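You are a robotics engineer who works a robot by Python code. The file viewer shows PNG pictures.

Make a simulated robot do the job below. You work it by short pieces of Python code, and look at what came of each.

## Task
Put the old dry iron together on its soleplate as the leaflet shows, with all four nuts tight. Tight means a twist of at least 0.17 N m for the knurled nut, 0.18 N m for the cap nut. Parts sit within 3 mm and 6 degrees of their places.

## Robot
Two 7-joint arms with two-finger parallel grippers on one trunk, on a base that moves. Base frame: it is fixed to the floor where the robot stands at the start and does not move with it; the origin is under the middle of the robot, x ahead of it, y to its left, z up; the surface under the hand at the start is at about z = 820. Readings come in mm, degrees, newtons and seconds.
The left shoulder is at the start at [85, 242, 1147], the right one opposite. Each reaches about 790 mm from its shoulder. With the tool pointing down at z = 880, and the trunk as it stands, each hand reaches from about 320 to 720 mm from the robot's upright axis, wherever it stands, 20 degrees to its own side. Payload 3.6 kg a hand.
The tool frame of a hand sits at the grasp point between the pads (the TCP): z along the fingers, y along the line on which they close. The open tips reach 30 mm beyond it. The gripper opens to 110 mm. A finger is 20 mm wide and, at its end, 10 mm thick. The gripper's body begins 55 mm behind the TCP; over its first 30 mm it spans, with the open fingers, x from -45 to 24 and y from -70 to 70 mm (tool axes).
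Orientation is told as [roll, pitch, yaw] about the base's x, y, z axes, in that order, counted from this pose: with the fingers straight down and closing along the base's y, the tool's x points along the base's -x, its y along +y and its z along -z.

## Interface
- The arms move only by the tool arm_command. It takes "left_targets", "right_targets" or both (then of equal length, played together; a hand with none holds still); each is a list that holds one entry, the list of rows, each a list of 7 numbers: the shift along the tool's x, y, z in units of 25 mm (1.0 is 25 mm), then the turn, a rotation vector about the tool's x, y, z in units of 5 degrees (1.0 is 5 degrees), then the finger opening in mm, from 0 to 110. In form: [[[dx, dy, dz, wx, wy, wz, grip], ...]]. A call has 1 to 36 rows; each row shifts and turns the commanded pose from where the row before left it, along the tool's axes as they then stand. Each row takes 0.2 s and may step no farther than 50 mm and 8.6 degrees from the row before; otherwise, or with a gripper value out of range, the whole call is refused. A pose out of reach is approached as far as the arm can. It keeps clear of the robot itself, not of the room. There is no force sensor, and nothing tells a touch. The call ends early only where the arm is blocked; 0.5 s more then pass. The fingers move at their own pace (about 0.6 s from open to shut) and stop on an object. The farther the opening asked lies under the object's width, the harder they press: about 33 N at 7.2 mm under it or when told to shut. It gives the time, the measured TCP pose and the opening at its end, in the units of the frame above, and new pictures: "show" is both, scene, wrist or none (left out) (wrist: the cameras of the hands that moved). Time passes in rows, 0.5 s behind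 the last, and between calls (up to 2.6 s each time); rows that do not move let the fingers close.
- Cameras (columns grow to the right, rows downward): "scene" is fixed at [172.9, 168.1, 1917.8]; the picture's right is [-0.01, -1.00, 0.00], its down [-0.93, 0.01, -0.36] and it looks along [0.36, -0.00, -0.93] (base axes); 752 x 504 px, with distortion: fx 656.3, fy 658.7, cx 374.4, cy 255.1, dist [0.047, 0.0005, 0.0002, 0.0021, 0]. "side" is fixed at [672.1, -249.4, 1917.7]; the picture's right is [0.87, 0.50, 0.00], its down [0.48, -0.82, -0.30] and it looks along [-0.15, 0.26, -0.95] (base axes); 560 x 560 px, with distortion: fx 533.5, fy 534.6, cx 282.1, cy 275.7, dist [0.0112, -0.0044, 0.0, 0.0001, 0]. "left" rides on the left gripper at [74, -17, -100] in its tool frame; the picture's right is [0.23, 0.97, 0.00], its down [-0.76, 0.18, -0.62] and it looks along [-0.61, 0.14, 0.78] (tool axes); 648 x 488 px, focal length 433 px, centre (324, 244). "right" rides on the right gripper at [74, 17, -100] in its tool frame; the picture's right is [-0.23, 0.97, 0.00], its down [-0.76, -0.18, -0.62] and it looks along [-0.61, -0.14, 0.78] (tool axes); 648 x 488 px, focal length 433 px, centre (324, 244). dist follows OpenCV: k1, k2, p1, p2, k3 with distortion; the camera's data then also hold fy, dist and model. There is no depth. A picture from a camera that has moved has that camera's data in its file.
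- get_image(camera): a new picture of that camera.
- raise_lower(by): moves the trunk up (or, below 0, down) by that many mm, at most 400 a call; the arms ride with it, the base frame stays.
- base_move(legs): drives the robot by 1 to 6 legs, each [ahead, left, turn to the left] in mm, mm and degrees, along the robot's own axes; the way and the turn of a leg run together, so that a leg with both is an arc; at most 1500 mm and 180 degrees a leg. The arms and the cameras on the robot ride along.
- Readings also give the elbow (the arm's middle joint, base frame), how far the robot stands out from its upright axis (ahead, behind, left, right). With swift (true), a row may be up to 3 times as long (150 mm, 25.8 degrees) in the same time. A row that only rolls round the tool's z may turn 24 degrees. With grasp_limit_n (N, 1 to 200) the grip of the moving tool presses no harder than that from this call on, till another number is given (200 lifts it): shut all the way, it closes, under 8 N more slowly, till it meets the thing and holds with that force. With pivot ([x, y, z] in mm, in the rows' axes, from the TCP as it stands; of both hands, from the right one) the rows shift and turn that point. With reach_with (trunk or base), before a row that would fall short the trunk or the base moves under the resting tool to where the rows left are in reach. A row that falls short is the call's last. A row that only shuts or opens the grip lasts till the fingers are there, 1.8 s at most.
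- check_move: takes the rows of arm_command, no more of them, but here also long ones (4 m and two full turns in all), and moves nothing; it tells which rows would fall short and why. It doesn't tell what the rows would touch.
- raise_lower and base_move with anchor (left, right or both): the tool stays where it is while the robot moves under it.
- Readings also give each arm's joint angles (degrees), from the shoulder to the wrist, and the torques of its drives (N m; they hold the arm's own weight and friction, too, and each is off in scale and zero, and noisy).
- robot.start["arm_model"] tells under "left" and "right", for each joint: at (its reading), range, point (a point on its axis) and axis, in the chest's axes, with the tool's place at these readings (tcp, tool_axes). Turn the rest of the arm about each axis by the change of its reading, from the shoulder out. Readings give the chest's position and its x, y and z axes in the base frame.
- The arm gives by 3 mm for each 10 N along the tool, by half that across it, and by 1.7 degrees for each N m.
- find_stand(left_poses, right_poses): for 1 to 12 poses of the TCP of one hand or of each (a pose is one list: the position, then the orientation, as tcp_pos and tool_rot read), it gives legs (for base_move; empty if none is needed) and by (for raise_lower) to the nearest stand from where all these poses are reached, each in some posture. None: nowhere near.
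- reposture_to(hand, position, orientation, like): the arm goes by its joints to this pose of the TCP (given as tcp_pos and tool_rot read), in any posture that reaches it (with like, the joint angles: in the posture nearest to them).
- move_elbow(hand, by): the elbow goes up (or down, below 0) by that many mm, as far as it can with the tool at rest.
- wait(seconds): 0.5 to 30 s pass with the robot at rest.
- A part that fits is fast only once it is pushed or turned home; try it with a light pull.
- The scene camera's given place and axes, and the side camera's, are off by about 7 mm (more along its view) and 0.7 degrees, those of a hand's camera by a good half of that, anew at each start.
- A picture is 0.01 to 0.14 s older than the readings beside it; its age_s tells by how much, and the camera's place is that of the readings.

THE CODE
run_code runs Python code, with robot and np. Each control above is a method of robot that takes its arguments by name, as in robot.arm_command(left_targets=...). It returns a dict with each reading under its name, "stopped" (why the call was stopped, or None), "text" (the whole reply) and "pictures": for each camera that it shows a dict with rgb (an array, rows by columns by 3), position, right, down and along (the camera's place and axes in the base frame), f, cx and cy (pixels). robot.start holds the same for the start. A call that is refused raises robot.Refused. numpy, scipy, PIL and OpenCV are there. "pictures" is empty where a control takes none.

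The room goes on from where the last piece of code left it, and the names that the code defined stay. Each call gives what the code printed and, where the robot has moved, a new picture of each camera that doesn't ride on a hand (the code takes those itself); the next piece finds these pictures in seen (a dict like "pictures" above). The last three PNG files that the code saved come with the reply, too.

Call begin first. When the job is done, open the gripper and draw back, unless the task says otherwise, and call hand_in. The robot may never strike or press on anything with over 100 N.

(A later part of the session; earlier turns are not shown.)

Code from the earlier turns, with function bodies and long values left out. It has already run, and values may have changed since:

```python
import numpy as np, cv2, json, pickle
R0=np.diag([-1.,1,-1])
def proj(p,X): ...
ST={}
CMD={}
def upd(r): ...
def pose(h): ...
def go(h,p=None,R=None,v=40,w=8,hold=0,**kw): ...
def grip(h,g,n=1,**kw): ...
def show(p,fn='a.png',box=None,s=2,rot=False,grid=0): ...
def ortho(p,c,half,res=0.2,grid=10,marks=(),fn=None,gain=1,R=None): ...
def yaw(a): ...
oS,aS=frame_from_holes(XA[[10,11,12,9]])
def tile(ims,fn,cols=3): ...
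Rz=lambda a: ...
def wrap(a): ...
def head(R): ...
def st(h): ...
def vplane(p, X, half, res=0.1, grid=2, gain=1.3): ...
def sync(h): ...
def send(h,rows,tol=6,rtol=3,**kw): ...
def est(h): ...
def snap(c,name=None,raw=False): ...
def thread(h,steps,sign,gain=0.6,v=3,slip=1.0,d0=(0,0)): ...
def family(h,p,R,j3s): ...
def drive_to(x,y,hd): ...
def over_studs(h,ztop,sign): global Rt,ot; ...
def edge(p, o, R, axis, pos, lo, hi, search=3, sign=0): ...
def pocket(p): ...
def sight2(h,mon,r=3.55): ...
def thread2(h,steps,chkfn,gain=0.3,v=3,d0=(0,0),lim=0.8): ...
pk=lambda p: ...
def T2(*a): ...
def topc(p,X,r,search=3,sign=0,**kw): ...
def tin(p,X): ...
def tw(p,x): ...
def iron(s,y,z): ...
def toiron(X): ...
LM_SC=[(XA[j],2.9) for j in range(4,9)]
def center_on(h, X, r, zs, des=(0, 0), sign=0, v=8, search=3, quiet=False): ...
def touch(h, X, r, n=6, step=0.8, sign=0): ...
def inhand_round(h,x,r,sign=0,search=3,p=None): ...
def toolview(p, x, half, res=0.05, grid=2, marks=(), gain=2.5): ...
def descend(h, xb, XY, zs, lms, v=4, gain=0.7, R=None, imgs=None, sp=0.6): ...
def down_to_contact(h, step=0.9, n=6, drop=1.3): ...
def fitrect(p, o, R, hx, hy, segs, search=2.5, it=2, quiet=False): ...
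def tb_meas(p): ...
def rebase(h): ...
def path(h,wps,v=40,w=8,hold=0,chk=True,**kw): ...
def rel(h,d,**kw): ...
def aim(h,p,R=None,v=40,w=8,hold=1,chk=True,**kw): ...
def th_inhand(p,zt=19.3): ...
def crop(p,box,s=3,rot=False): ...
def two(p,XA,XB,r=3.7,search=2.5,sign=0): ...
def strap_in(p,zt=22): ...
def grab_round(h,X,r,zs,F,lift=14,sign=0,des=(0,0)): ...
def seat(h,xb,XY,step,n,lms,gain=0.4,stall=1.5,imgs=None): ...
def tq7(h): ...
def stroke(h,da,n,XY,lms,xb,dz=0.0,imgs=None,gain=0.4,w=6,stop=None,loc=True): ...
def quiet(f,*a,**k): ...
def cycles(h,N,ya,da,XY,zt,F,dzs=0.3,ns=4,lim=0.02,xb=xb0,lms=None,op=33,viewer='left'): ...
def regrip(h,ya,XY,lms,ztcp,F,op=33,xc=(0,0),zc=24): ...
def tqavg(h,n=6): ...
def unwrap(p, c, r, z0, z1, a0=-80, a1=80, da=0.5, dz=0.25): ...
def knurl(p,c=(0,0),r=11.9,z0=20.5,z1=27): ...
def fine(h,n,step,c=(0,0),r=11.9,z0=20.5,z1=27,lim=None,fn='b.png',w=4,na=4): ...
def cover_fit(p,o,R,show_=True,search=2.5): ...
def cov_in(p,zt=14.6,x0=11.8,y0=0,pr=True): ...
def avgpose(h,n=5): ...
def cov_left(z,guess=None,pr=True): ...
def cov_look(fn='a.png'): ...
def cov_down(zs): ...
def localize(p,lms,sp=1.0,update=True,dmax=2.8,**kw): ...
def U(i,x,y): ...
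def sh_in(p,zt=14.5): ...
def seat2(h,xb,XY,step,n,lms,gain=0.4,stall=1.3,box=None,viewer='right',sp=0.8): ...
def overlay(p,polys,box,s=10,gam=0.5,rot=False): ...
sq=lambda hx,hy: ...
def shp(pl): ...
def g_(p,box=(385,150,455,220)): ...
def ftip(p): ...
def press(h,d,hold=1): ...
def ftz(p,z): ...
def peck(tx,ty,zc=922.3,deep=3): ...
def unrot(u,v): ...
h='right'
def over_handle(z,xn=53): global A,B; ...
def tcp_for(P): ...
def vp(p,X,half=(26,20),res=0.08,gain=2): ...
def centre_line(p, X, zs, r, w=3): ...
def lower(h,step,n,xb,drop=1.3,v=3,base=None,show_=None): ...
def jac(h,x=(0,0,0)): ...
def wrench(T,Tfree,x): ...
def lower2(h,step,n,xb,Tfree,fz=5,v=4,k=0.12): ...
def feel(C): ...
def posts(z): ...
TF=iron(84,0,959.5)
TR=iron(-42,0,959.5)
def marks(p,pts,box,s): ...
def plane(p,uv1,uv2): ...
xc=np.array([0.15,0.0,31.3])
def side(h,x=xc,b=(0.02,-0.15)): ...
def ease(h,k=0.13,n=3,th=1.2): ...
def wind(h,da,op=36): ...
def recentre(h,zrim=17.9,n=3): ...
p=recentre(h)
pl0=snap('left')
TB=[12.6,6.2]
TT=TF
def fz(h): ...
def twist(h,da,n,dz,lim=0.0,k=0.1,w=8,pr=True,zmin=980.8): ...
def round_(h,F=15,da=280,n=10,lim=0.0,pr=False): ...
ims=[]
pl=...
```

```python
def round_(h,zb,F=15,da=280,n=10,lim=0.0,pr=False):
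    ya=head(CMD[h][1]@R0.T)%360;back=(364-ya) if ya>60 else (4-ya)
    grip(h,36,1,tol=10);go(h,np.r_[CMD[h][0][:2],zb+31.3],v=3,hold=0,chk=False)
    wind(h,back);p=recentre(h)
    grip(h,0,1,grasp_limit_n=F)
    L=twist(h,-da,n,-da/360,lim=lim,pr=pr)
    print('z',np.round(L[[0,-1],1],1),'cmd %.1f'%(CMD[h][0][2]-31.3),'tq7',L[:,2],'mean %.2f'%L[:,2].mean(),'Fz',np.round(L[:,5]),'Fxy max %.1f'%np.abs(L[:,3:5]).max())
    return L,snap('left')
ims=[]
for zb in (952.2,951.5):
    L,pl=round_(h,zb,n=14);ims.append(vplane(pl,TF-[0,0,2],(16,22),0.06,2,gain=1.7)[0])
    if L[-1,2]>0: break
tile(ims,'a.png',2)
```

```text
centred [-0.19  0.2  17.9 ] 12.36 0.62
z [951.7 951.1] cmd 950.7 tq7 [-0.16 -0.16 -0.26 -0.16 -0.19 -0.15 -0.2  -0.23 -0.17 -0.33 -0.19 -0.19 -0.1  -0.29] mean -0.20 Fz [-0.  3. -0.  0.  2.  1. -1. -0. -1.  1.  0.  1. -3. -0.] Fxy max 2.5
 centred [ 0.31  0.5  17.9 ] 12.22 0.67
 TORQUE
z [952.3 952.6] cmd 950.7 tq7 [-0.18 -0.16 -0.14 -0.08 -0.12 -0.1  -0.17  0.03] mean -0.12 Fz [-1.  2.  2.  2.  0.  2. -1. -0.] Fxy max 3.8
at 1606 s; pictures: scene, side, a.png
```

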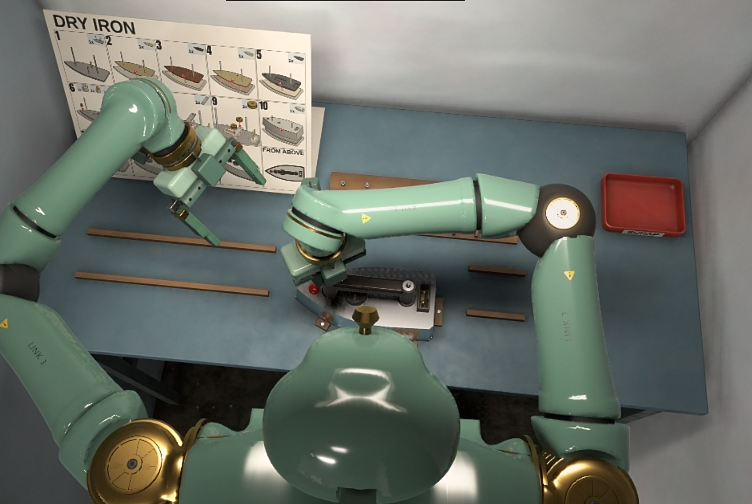

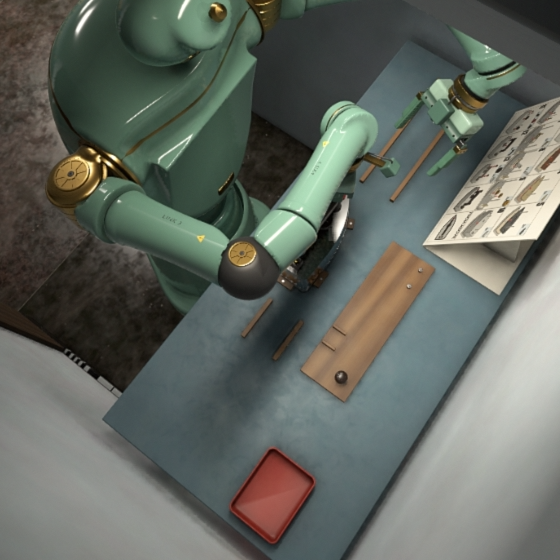

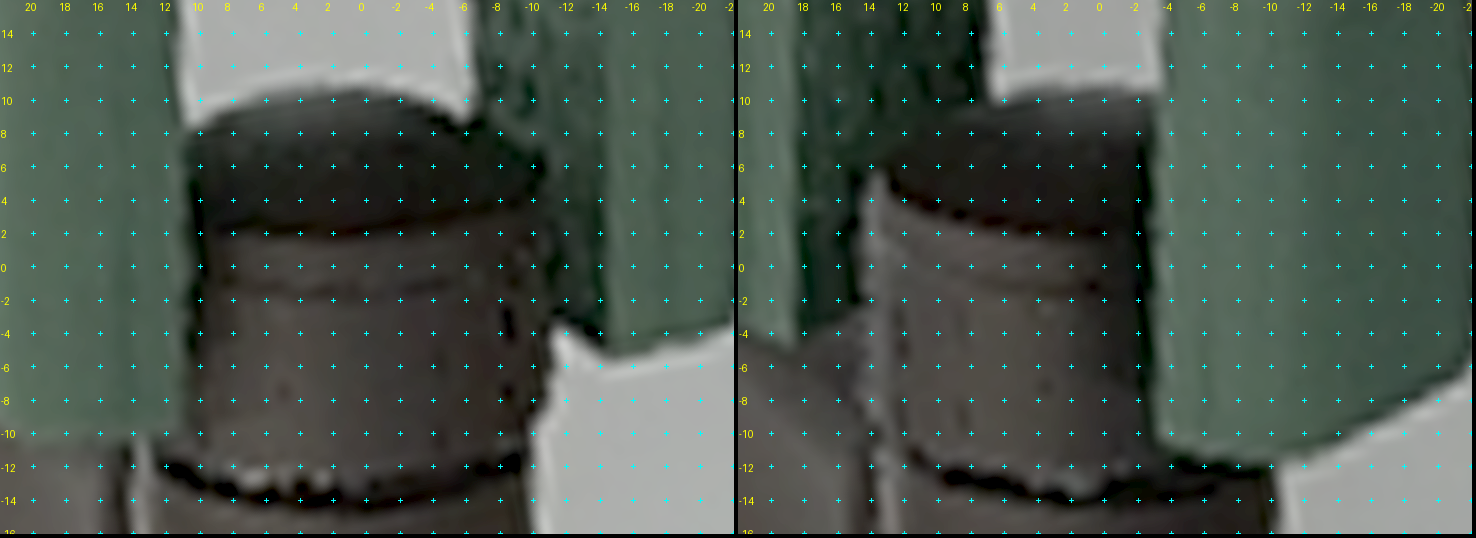

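```python
grip(h,36,1,tol=10);go(h,np.r_[CMD[h][0][:2],950.8+31.3],v=3,hold=0,chk=False)
wind(h,100);p=recentre(h)
print('open tq7',ST[h+'_joint torques'][6])
grip(h,0,2,grasp_limit_n=200);print(ST[h+'_opening'],ST[h+'_joint torques'],head(CMD[h][1]@R0.T))
def tighten(h,n,step,lim=0.09,na=4):
    T=[];ims=[]
    for i in range(n):
        F=side(h);d=np.clip(0.08*F,-0.4,0.4) if np.linalg.norm(F)>1.5 else np.zeros(2)
        go(h,CMD[h][0]+np.r_[d,0],Rz(step)@CMD[h][1],v=5,w=4,hold=0,chk=False)
        T.append(ST[h+'_joint torques'][6]);ims.append(snap(h))
        print('%.0f: %.2f (lag %.1f)'%(head(CMD[h][1]@R0.T),T[-1],wrap(head(pose(h)[1]@R0.T)-head(CMD[h][1]@R0.T))),end=' | ')
        if len(T)>=na and np.mean(T[-na:])>lim: print('TIGHT');break
    print();print('means of 4',[round(float(np.mean(T[i:i+4])),2) for i in range(0,len(T),4)],ST[h+'_opening'],'Fz',fz(h))
    return ims,T
ims,T=tighten(h,36,-5)
tile([ImageEnhance.Brightness(crop(q,(290,130,390,240),3)).enhance(2.5) if 'ImageEnhance' in globals() else crop(q,(290,130,390,240),3) for q in ims[-6:]],'a.png',6)
```

```text
centred [-2.11  1.3  17.9 ] 12.37 0.52
open tq7 -0.2
24.9 [12.62, 2.24, 5.57, -1.67, 0.36, 0.32, -0.26] -55.99999999999999
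-61: 0.05 (lag 0.6) | -66: -0.06 (lag 0.5) | -71: 0.07 (lag 0.2) | -76: -0.10 (lag 0.2) | -81: 0.09 (lag 0.8) | -86: 0.04 (lag 0.7) | -91: 0.03 (lag 0.6) | -96: -0.03 (lag 0.6) | -101: 0.05 (lag 0.7) | -106: 0.06 (lag 0.8) | -111: 0.14 (lag 0.9) | -116: 0.17 (lag 0.6) | TIGHT

means of 4 [-0.01, 0.03, 0.11] 24.4 Fz 3.0918866080156384
at 1621 s; pictures: scene, side, a.png
```

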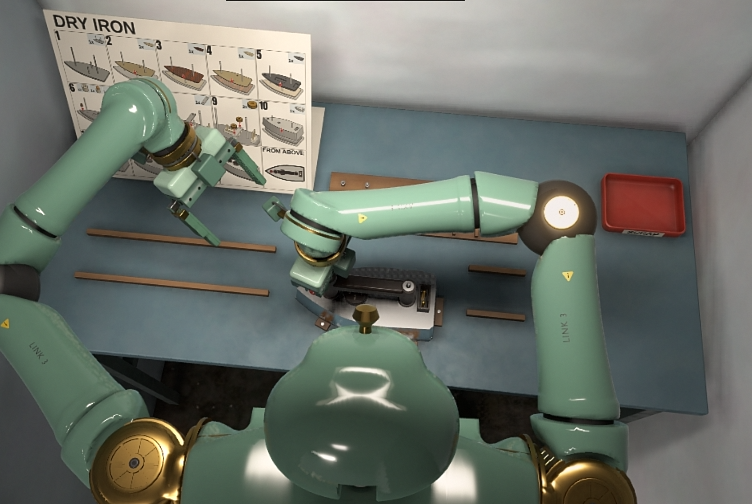

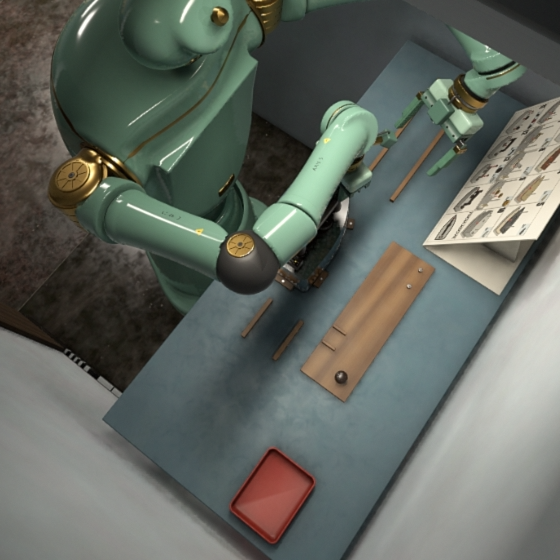

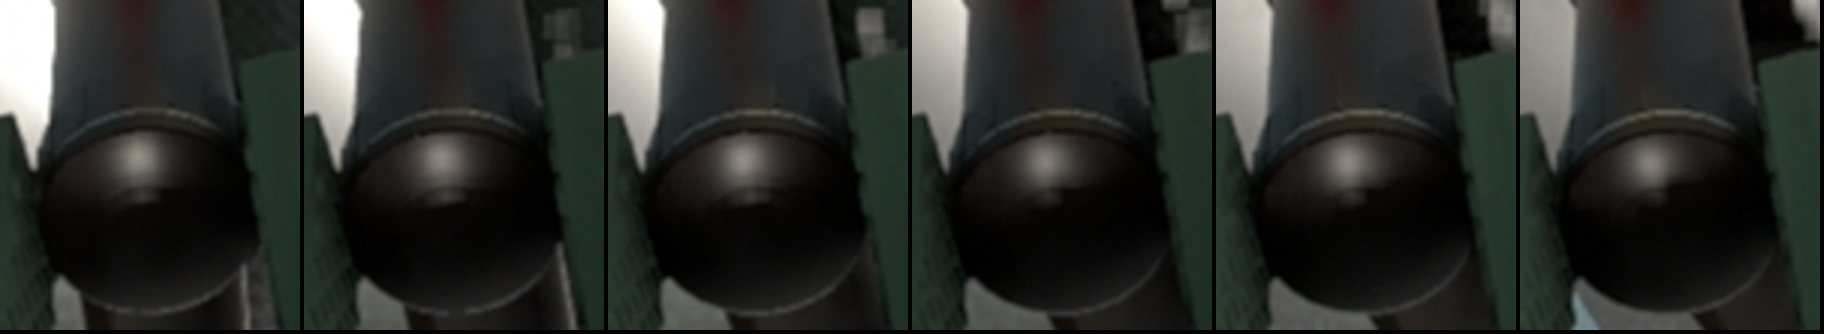

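```python
def tqm(h,n=8):
    T=[]
    for i in range(n):
        upd(robot.wait(seconds=0.5));T.append(ST[h+'_joint torques'][6])
    return round(float(np.mean(T)),3),round(float(np.std(T)),3)
print('loaded',tqm(h))
grip(h,38,1,tol=10)
print('free',tqm(h))
rel(h,[0,0,25],v=6,hold=1,chk=False)
pl=snap('left');p=snap(h)
tile([crop(p,(260,70,420,230),4),vplane(pl,TF-[0,0,4],(18,22),0.056,2,gain=1.7)[0]],'a.png',2)
```

```text
loaded (-0.17, 0.054)
free (-0.244, 0.06)
at 1631 s; pictures: scene, side, a.png
```

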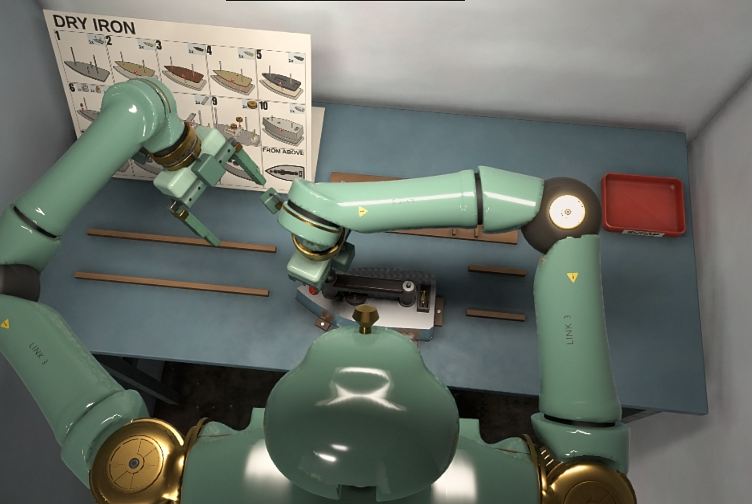

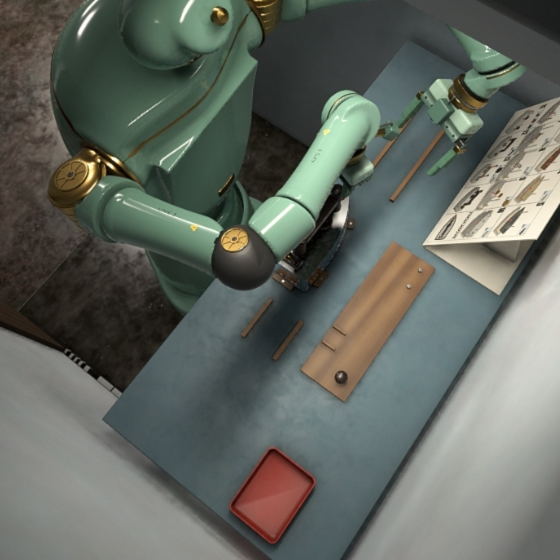

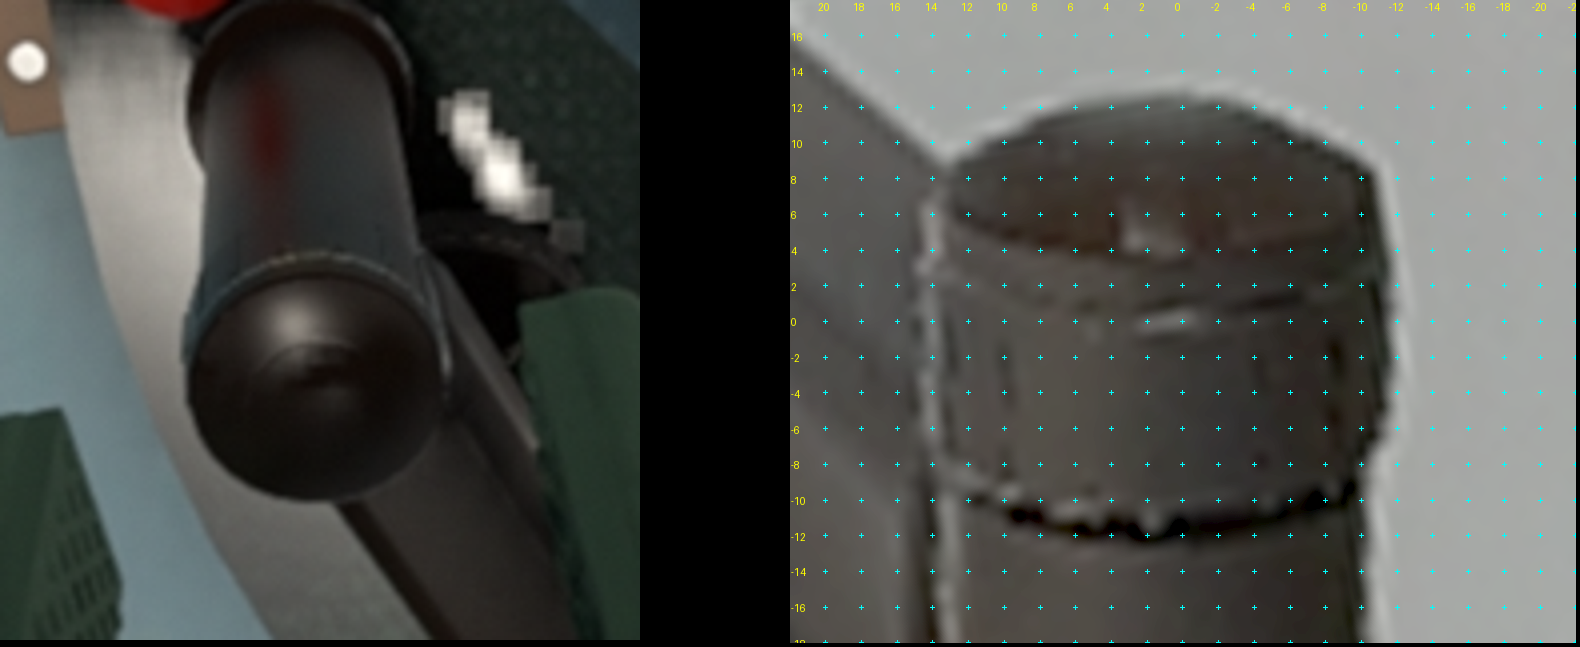

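```python
rel(h,[0,0,25],v=12,hold=0,chk=False)
grip(h,42,1)
aim(h,[600,120,1040],yaw(170),v=30,w=8)
aim(h,[680,-40,1000],yaw(aS+10),v=30,w=8);st(h)
aim(h,[697.5,-81.2,915],yaw(aS+10),v=25,w=8);st(h)
p=snap(h);print(topc(p,np.array([697.5,-81.2,841.7]),12.25,search=3));show(p,'a.png')
```

```text
right t 1637.9 pos [680.3, -39.6, 998.6] rot [0.3, -0.1, 93.7] open 41.2 cmd [ 681.59  -39.67 1000.87] J [110, 31, -98, 80, -115, 108, 97] elbowgap 155
right t 1639.1 pos [697.6, -81.3, 915.4] rot [-0.1, -0.1, 93.8] open 41.2 cmd [697.5 -81.2 915. ] J [101, 33, -99, 75, -117, 98, 94] elbowgap 143
(array([697.84, -80.99, 841.7 ]), np.float64(12.3), np.float64(0.77))
at 1639 s; pictures: scene, side, a.png
```

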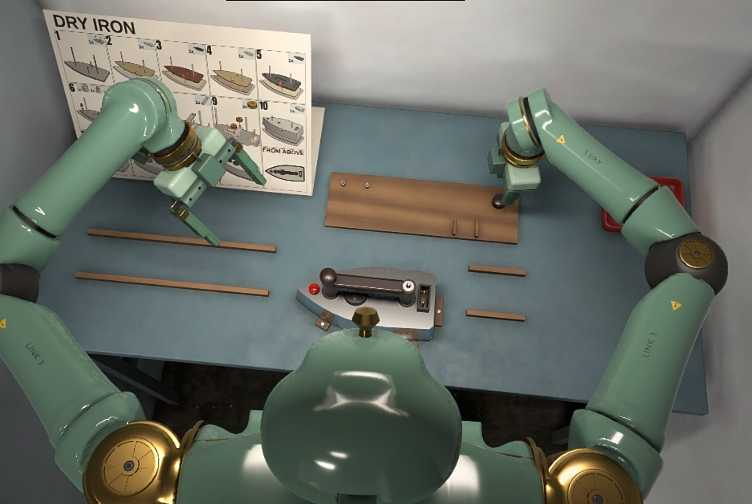

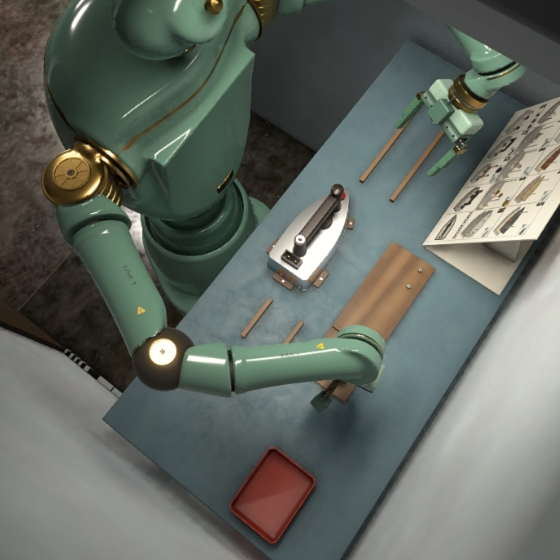

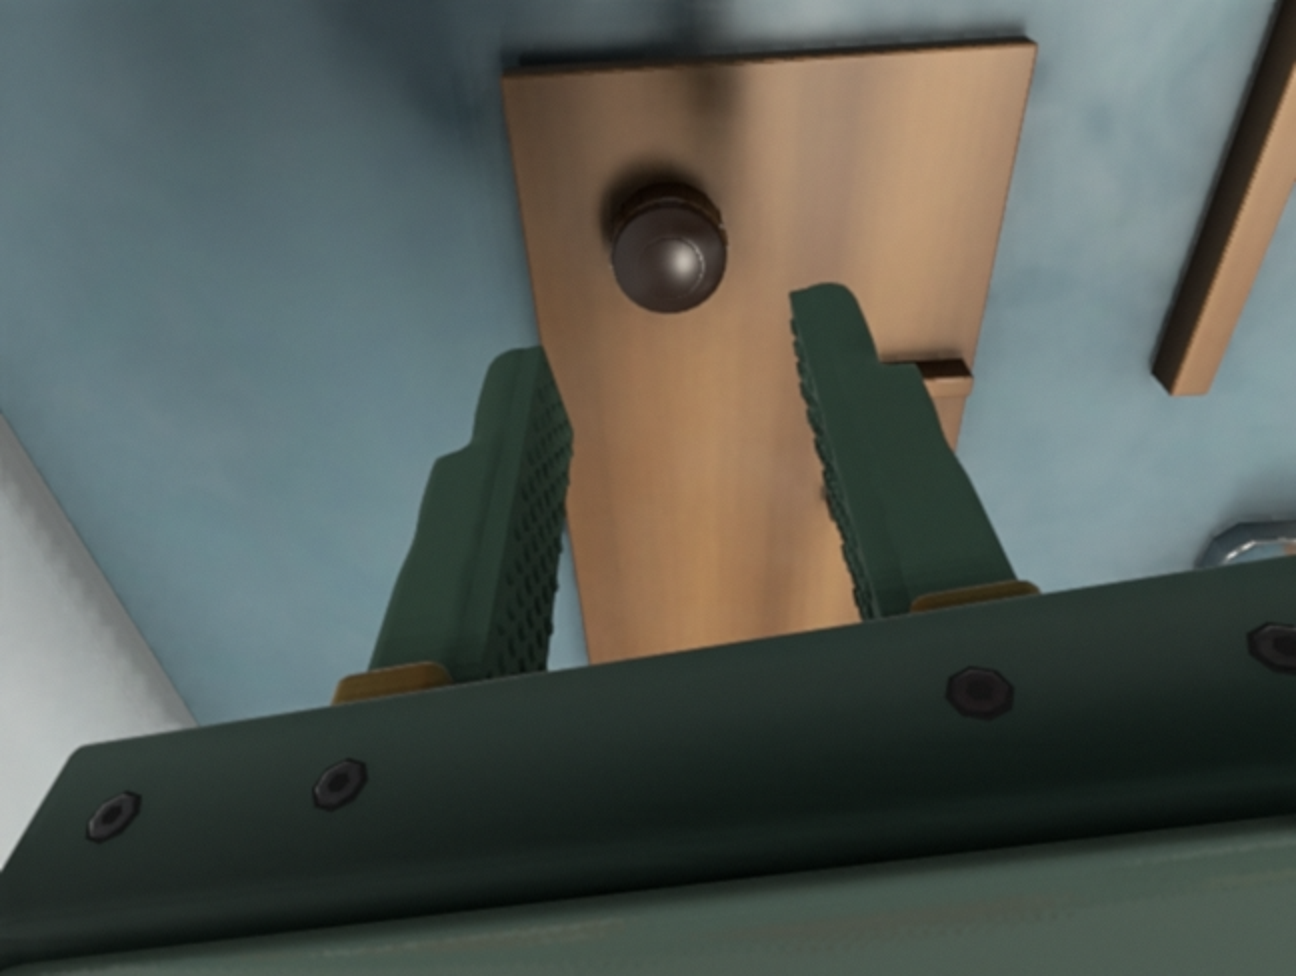

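```python
X,p0,p1=grab_round(h,np.array([697.84,-81.0,841.7]),12.25,[45,28,18.2],15,lift=12)
x0=tin(p0,X);a0=inhand_round(h,x0,12.25,p=p0,search=2);a1=inhand_round(h,x0,12.25,p=p1,search=2);print(x0,a0,a1)
tile([crop(p0,(270,120,410,260),4),crop(p1,(270,120,410,260),4)],'b.png',3)
```

```text
top [697.04 -80.65 841.7 ] 12.32 0.81 in tool [-0.03  1.05 45.35]
 top [697.08 -80.34 841.7 ] 12.3 0.83 in tool [ 0.08  0.02 27.79]
 top [697.13 -80.39 841.7 ] 12.31 0.9 in tool [ 0.28 -0.26 18.39]
right t 1642.9 pos [696.2, -79.8, 860.6] rot [-0.6, 0.0, 93.9] open 25.2 cmd [696.72 -81.07 859.49] J [94, 32, -98, 73, -119, 92, 97] elbowgap 148
right t 1643.8 pos [697.1, -79.8, 872.2] rot [-0.7, 0.0, 93.9] open 25.2 cmd [696.72 -81.07 871.49] J [96, 32, -98, 74, -119, 93, 96] elbowgap 146
[ 0.28 -0.26 18.39] (array([ 0.27, -0.09, 18.39]), np.float64(12.32), np.float64(0.85)) (array([ 0.27, -0.11, 18.39]), np.float64(12.32), np.float64(0.77))
at 1644 s; pictures: scene, side, b.png
```

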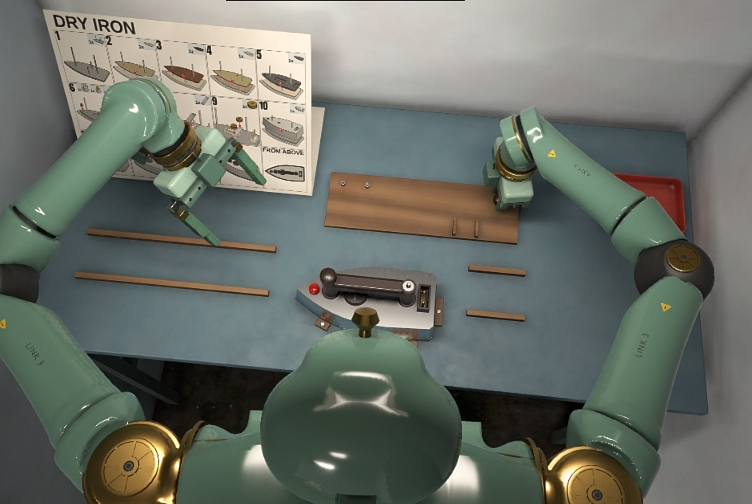

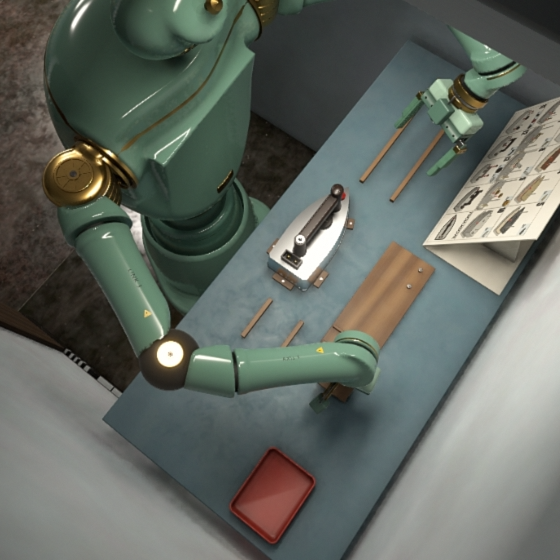

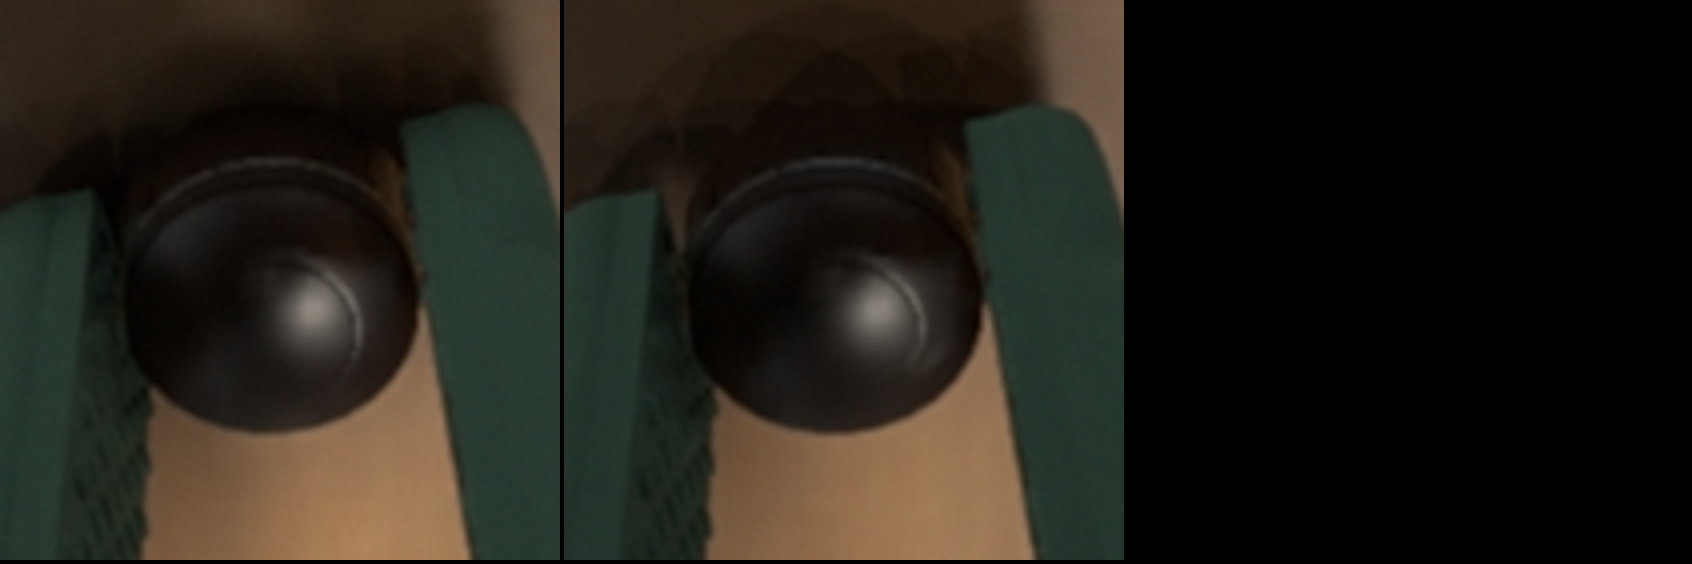

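```python
xc=np.array([0.3,-0.1,31.6]);TT=TR
rel(h,[0,0,60],v=15,hold=0,chk=False)
aim(h,[650,10,1035],yaw(aS+45),v=30,w=8)
aim(h,[560,80,1035],yaw(aS+120),v=30,w=8)
aim(h,TR+[0,0,36]-yaw(aS+180)@xc,yaw(aS+180),v=20,w=8);st(h)
p=snap(h);print(inhand_round(h,np.array([0.27,-0.1,18.39]),12.25,p=p,search=1.5))
Y,r_,q_=topc(p,TR,2.0,search=2.5);print(Y-TR,r_,q_,tin(p,Y))
Y2,r_,q_=topc(p,TR-[0,0,9],9,search=3);print(Y2-TR,r_,q_,tin(p,Y2))
for X,r in LM_SC: print(proj(p,X)*2, topc(p,X,r,search=2.5)[0]-X)
tile([crop(p,(250,60,430,240),5),ortho(p,TR,16,0.04,2,gain=1.5)],'a.png',2);show(p,'b.png')
```

```text
right t 1651.3 pos [500.8, 97.0, 1027.8] rot [-0.3, 0.1, -96.4] open 25.2 cmd [ 499.43   97.06 1027.14] J [121, 24, -98, 117, -103, 99, -27] elbowgap 191
(array([ 0.21, -0.3 , 18.39]), np.float64(12.15), np.float64(0.73))
[0.86 0.22 0.  ] 1.73 0.9 [ 0.78 -0.6  68.23]
[ 1.09  0.93 -9.  ] 9.04 0.94 [ 1.5  -0.4  77.24]
[ 703.62 -567.77] [2.5 2.5 0. ]
[ 360.28 -442.07] [2.5 2.5 0. ]
[852.39  75.17] [0.42 0.66 0.  ]
[485.34 166.03] [0.   0.68 0.  ]
[694.3  265.82] [-2.76 -0.74  0.  ]
at 1651 s; pictures: scene, side, a.png, b.png
```

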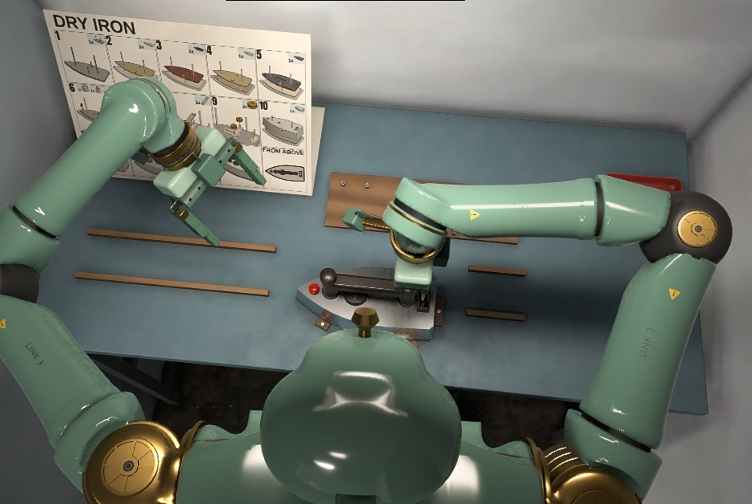

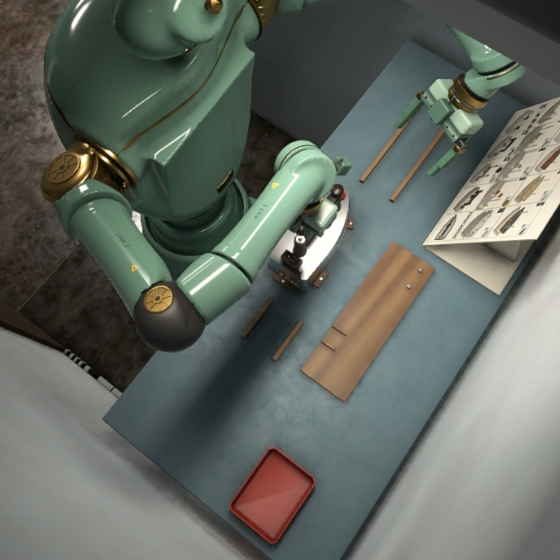

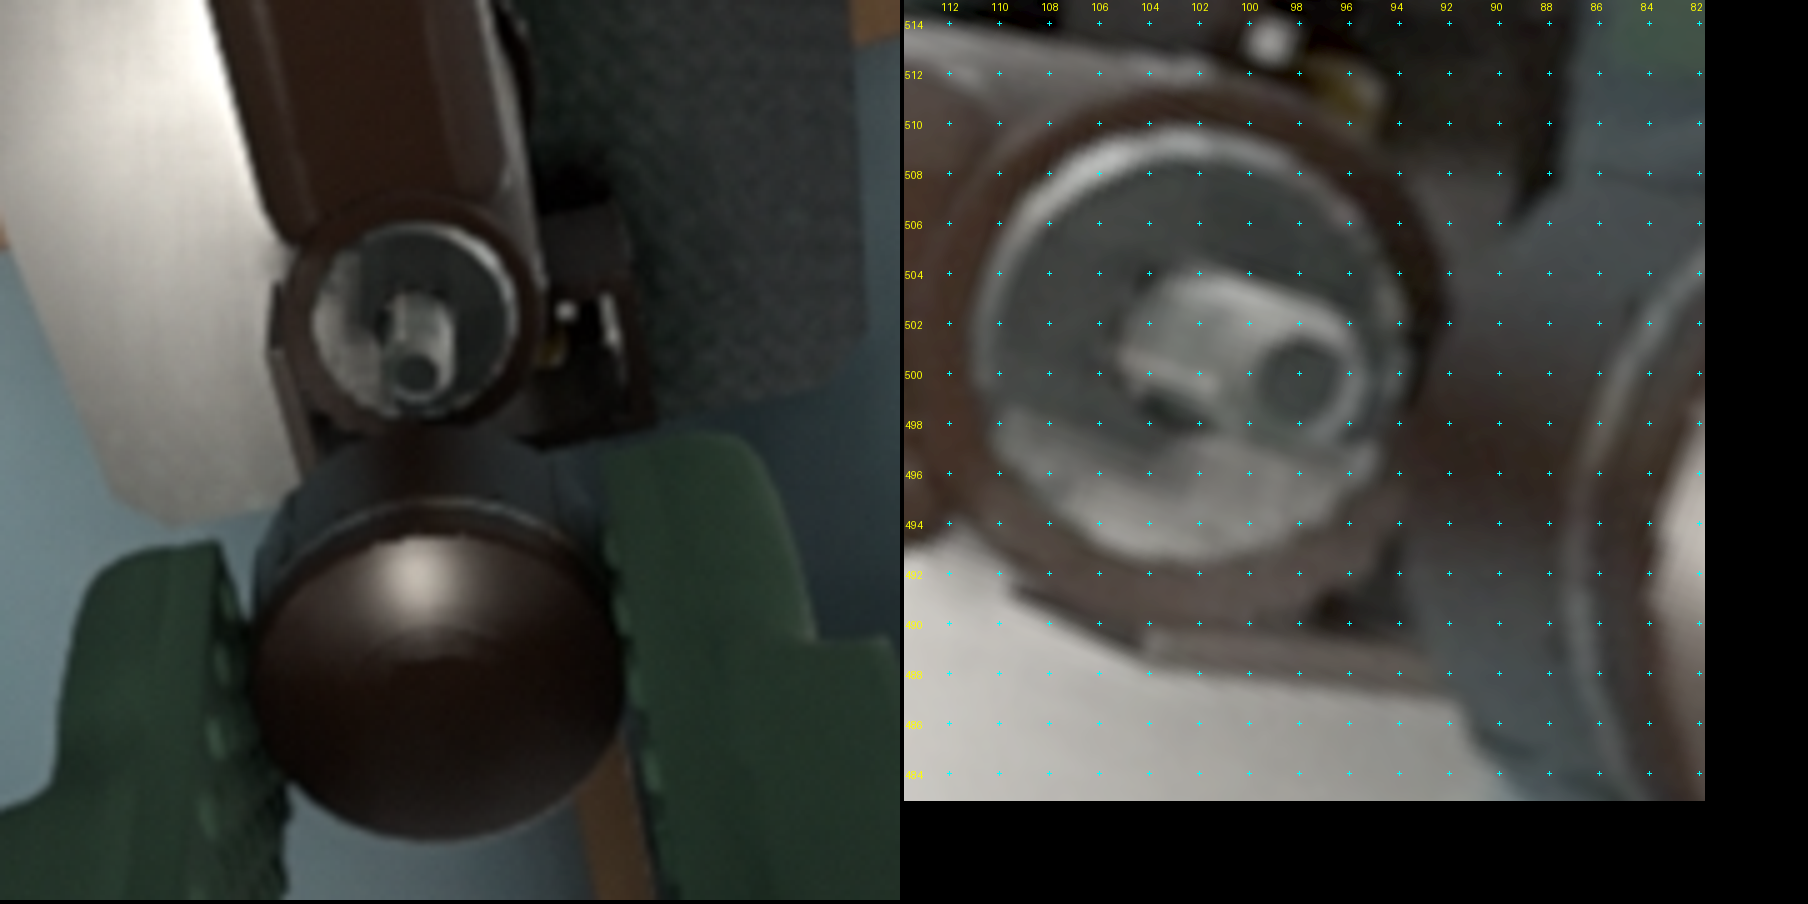

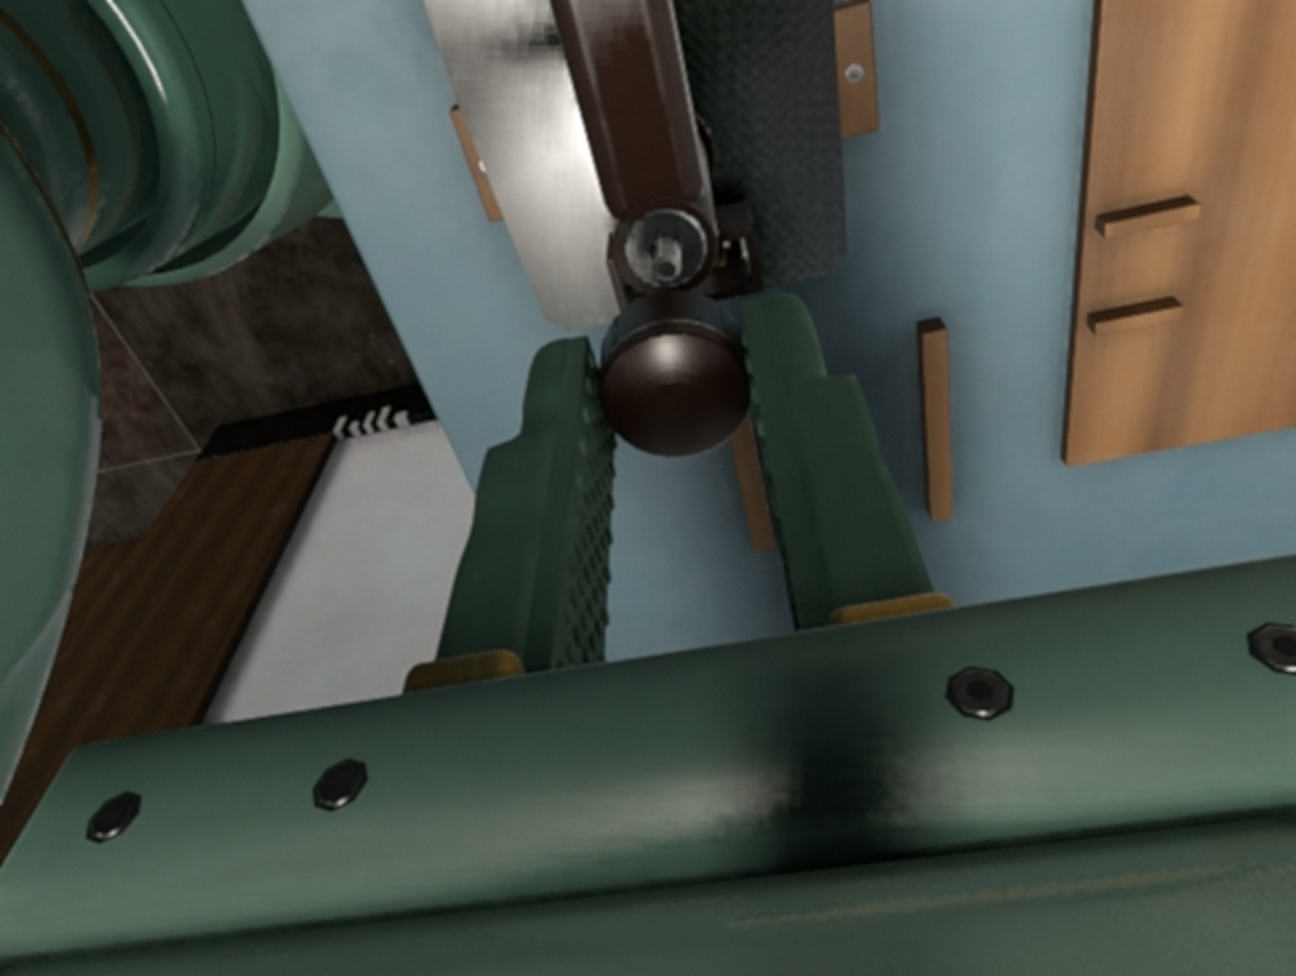

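```python
sh=Y-TR
LRr=[(topc(p,LM_SC[2][0],2.9,search=2.5)[0]-sh,2.9)]
localize(p,LRr,sp=1.0,search=2.5)
imgs=[]
descend(h,xc,TR,[985,972,965,962.5],LRr,v=6,imgs=imgs)
p=imgs[-1];pl=snap('left')
print('stud',centre_line(pl,TR,np.arange(953,957,.5),2.75,1.2)[:2],'cap',centre_line(pl,TR,np.arange(962,964,.5),13,1.5)[:2])
tile([crop(p,(250,60,430,240),4),vplane(pl,TR,(18,24),0.05,2,gain=1.7)[0]],'a.png',2)
```

```text
localize n 1 d [-0.79 -0.21 -0.02] [-0.    0.01 -0.  ] px 0.04
 z 984.6 (asked 985.0) n1 xy off [-0.48  0.17] tq [11.92, 0.79, 5.79, -1.28]
 z 971.8 (asked 972.0) n1 xy off [-0.23  0.29] tq [11.99, 0.83, 5.69, -1.23]
 z 965.4 (asked 965.0) n1 xy off [ 0.09 -0.73] tq [12.02, 1.09, 5.63, -1.24]
 z 962.6 (asked 962.5) n1 xy off [-0.05  0.19] tq [12.61, 1.79, 6.0, -1.44]
stud (np.float64(1.12), np.float64(2.67)) cap (np.float64(0.03), np.float64(11.58))
at 1655 s; pictures: scene, side, a.png
```

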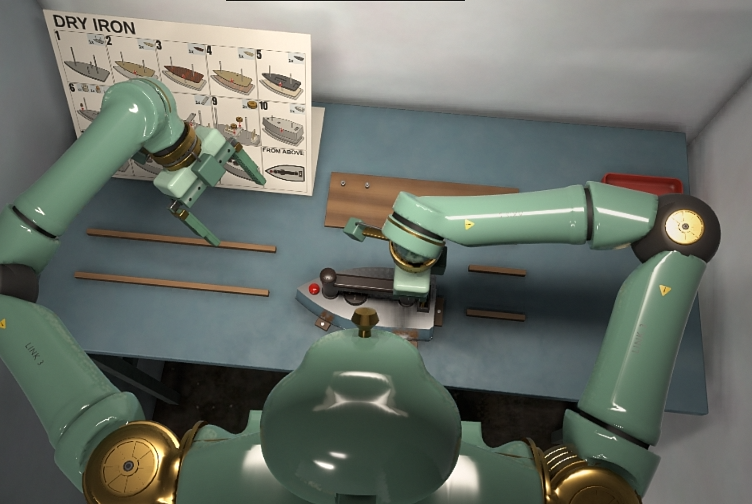

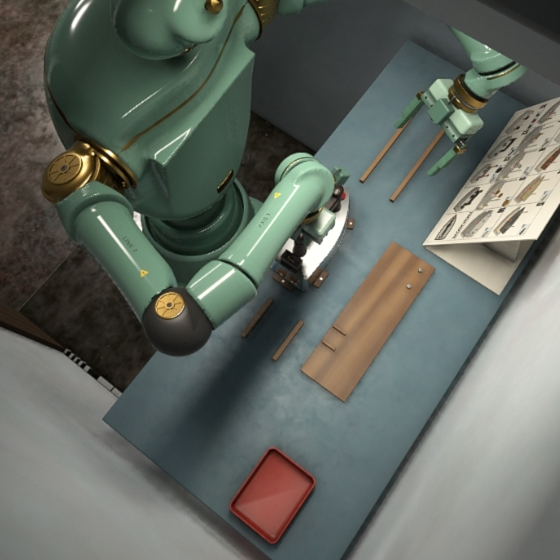

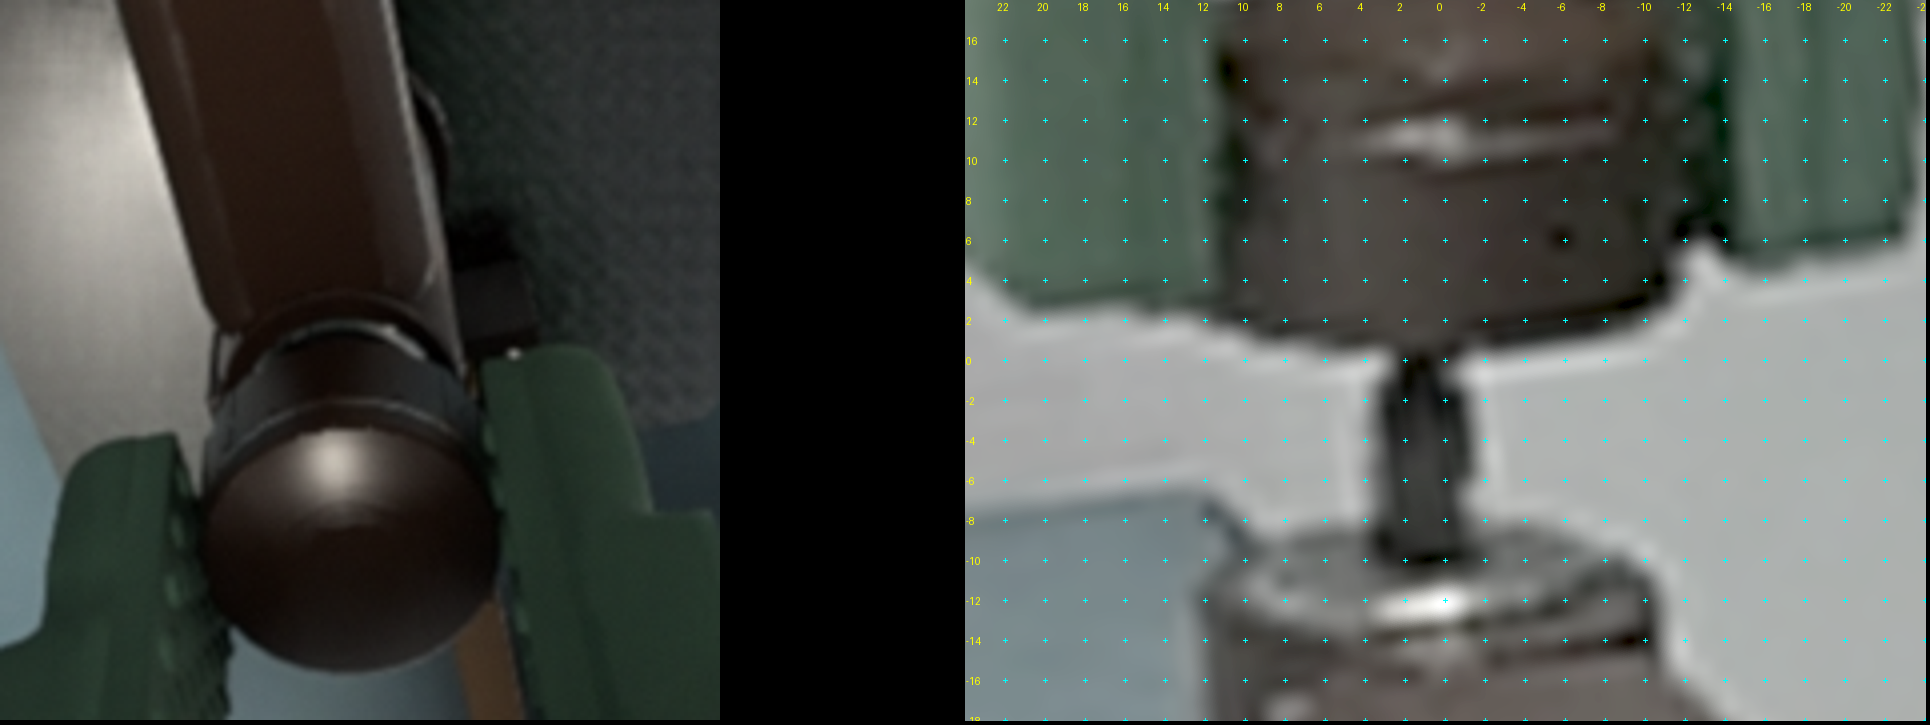

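```python
print(ST[h+'_joint torques'])
TB=[12.1,5.8]
out=seat2(h,xc,TR,0.8,14,LRr,stall=1.2,viewer='left')
print(ST[h+'_joint torques'],side(h),fz(h))
tile([vplane(o[1],TR-[0,0,2],(14,20),0.085,2,gain=1.7)[0] for o in out[-4:]],'a.png',4)
```

```text
[12.61, 1.79, 6.0, -1.44, 0.03, -0.15, -0.19]
 z 961.3 lag -0.5 n1 sy [0.16 0.27] read 991.7 tq [11.33, 0.68, 5.57, -0.44]
 z 960.4 lag -0.5 n1 sy [-0.02  0.22] read 991.7 tq [11.49, 0.76, 5.94, -1.31]
 z 959.8 lag -0.4 n1 sy [0.13 0.17] read 991.7 tq [11.82, 0.71, 5.89, -1.11]
 z 959.1 lag -0.2 n1 sy [ 0.22 -0.32] read 991.0 tq [11.75, 0.42, 5.79, -2.15]
 z 958.5 lag -0.0 n1 sy [ 0.18 -0.19] read 990.5 tq [11.72, 0.75, 5.61, -1.48]
 z 957.7 lag -0.0 n1 sy [0.01 0.07] read 989.5 tq [12.02, 0.58, 6.16, -1.73]
 z 957.2 lag 0.2 n1 sy [-0.33 -0.07] read 989.1 tq [10.93, 0.65, 5.2, -1.32]
 z 956.3 lag 0.1 n1 sy [-0.19  0.18] read 987.9 tq [11.62, 1.27, 5.99, -1.74]
 z 955.5 lag 0.2 n1 sy [-0.3   0.35] read 987.4 tq [12.13, 1.82, 5.97, -1.18]
 z 954.9 lag 0.3 n1 sy [-0.09  0.44] read 987.2 tq [11.62, -0.35, 6.19, -1.59]
 z 953.6 lag -0.2 n1 sy [-0.29  0.46] read 984.1 tq [11.61, 1.07, 5.8, -0.94]
 z 952.7 lag -0.3 n1 sy [-0.39  0.33] read 984.1 tq [10.74, 1.19, 5.76, -1.64]
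 z 952.1 lag -0.1 n1 sy [-0.51  0.2 ] read 984.1 tq [10.99, 0.53, 5.79, -1.27]
 z 951.7 lag 0.3 n1 sy [-0.56  0.15] read 984.1 tq [9.96, -0.26, 5.18, -1.92]
[9.96, -0.26, 5.18, -1.92, -0.38, -1.02, -0.26] [-1.92 -4.13] 4.24242424242424
at 1662 s; pictures: scene, side, a.png
```

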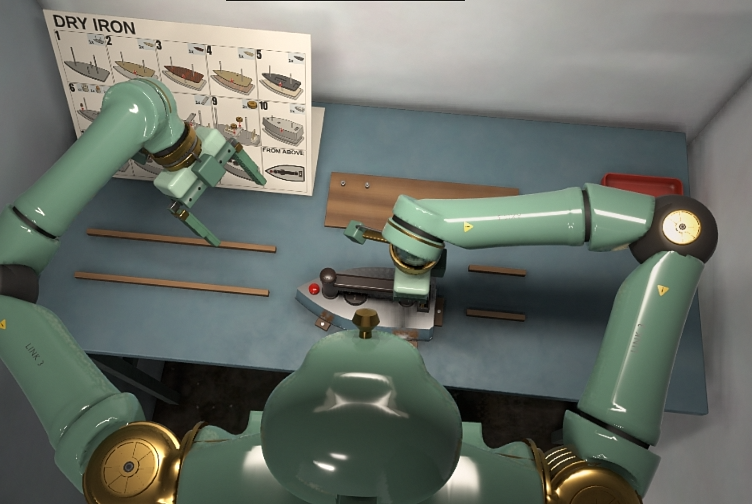

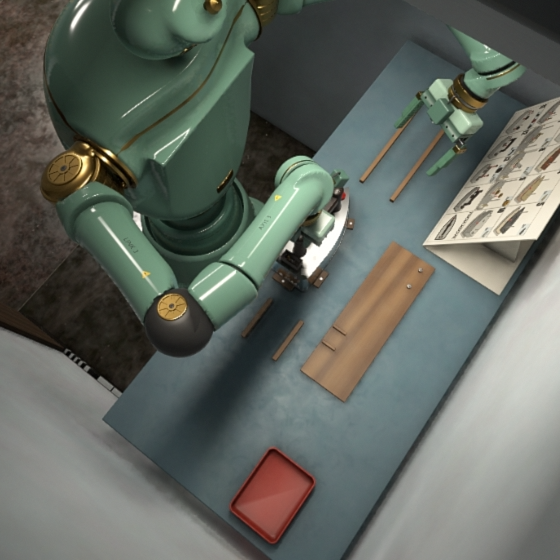

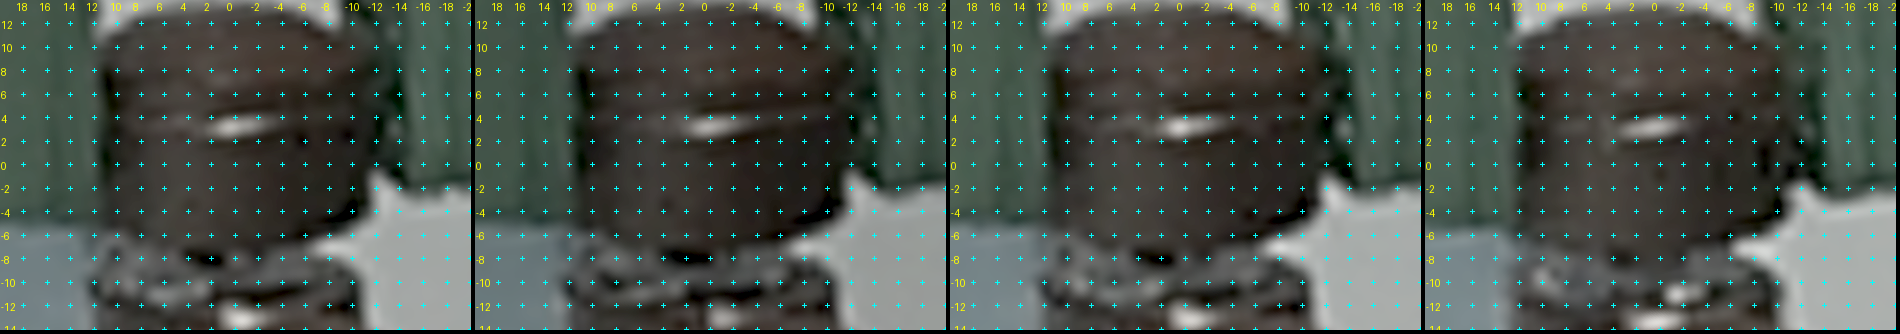

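```python
go(h,CMD[h][0]+[0,0,1.4],v=3,hold=0,chk=False);print(ease(h,k=0.1),fz(h),CMD[h][0])
TB=[11.7,5.8]
pl0=snap('left')
L=twist(h,-180,9,-0.5)
pl=snap('left')
tile([vplane(q,TR-[0,0,2],(16,22),0.06,2,gain=1.7)[0] for q in (pl0,pl)],'a.png',2)
```

```text
[-1.03 -0.92] 1.8753665689149552 [499.88  97.06 983.95]
 yaw -116 J7 -3 z 952.4 (cmd 952.6) xy [-0.2 -0.8] F [-1.5 -1.   1. ] tq7 -0.25 25.0
 yaw -136 J7 16 z 952.4 (cmd 952.5) xy [-0.3 -0.7] F [-1.8  0.2 -0.1] tq7 -0.11 25.0
 yaw -156 J7 35 z 952.3 (cmd 952.5) xy [-0.1 -0.5] F [-1.9  0.7  0.1] tq7 -0.18 25.0
 yaw -176 J7 55 z 952.2 (cmd 952.4) xy [-0.1 -0.4] F [-1.6  0.2 -0.5] tq7 -0.18 25.0
 yaw 164 J7 74 z 952.2 (cmd 952.4) xy [-0.2 -0.4] F [-1.9  0.5  0.9] tq7 -0.19 25.0
 yaw 144 J7 93 z 952.1 (cmd 952.3) xy [ 0.  -0.4] F [-1.4 -0.7 -0.1] tq7 -0.17 25.0
 yaw 124 J7 112 z 952.0 (cmd 952.3) xy [ 0.1 -0.4] F [-0.9  0.4  0.3] tq7 -0.21 25.0
 yaw 104 J7 131 z 952.0 (cmd 952.2) xy [ 0.2 -0.4] F [0.9 1.3 1. ] tq7 -0.19 25.0
 yaw 84 J7 149 z 953.2 (cmd 952.2) xy [ 0.3 -1.4] F [1.7 2.1 0.4] tq7 -0.26 25.0
at 1672 s; pictures: scene, side, a.png
```

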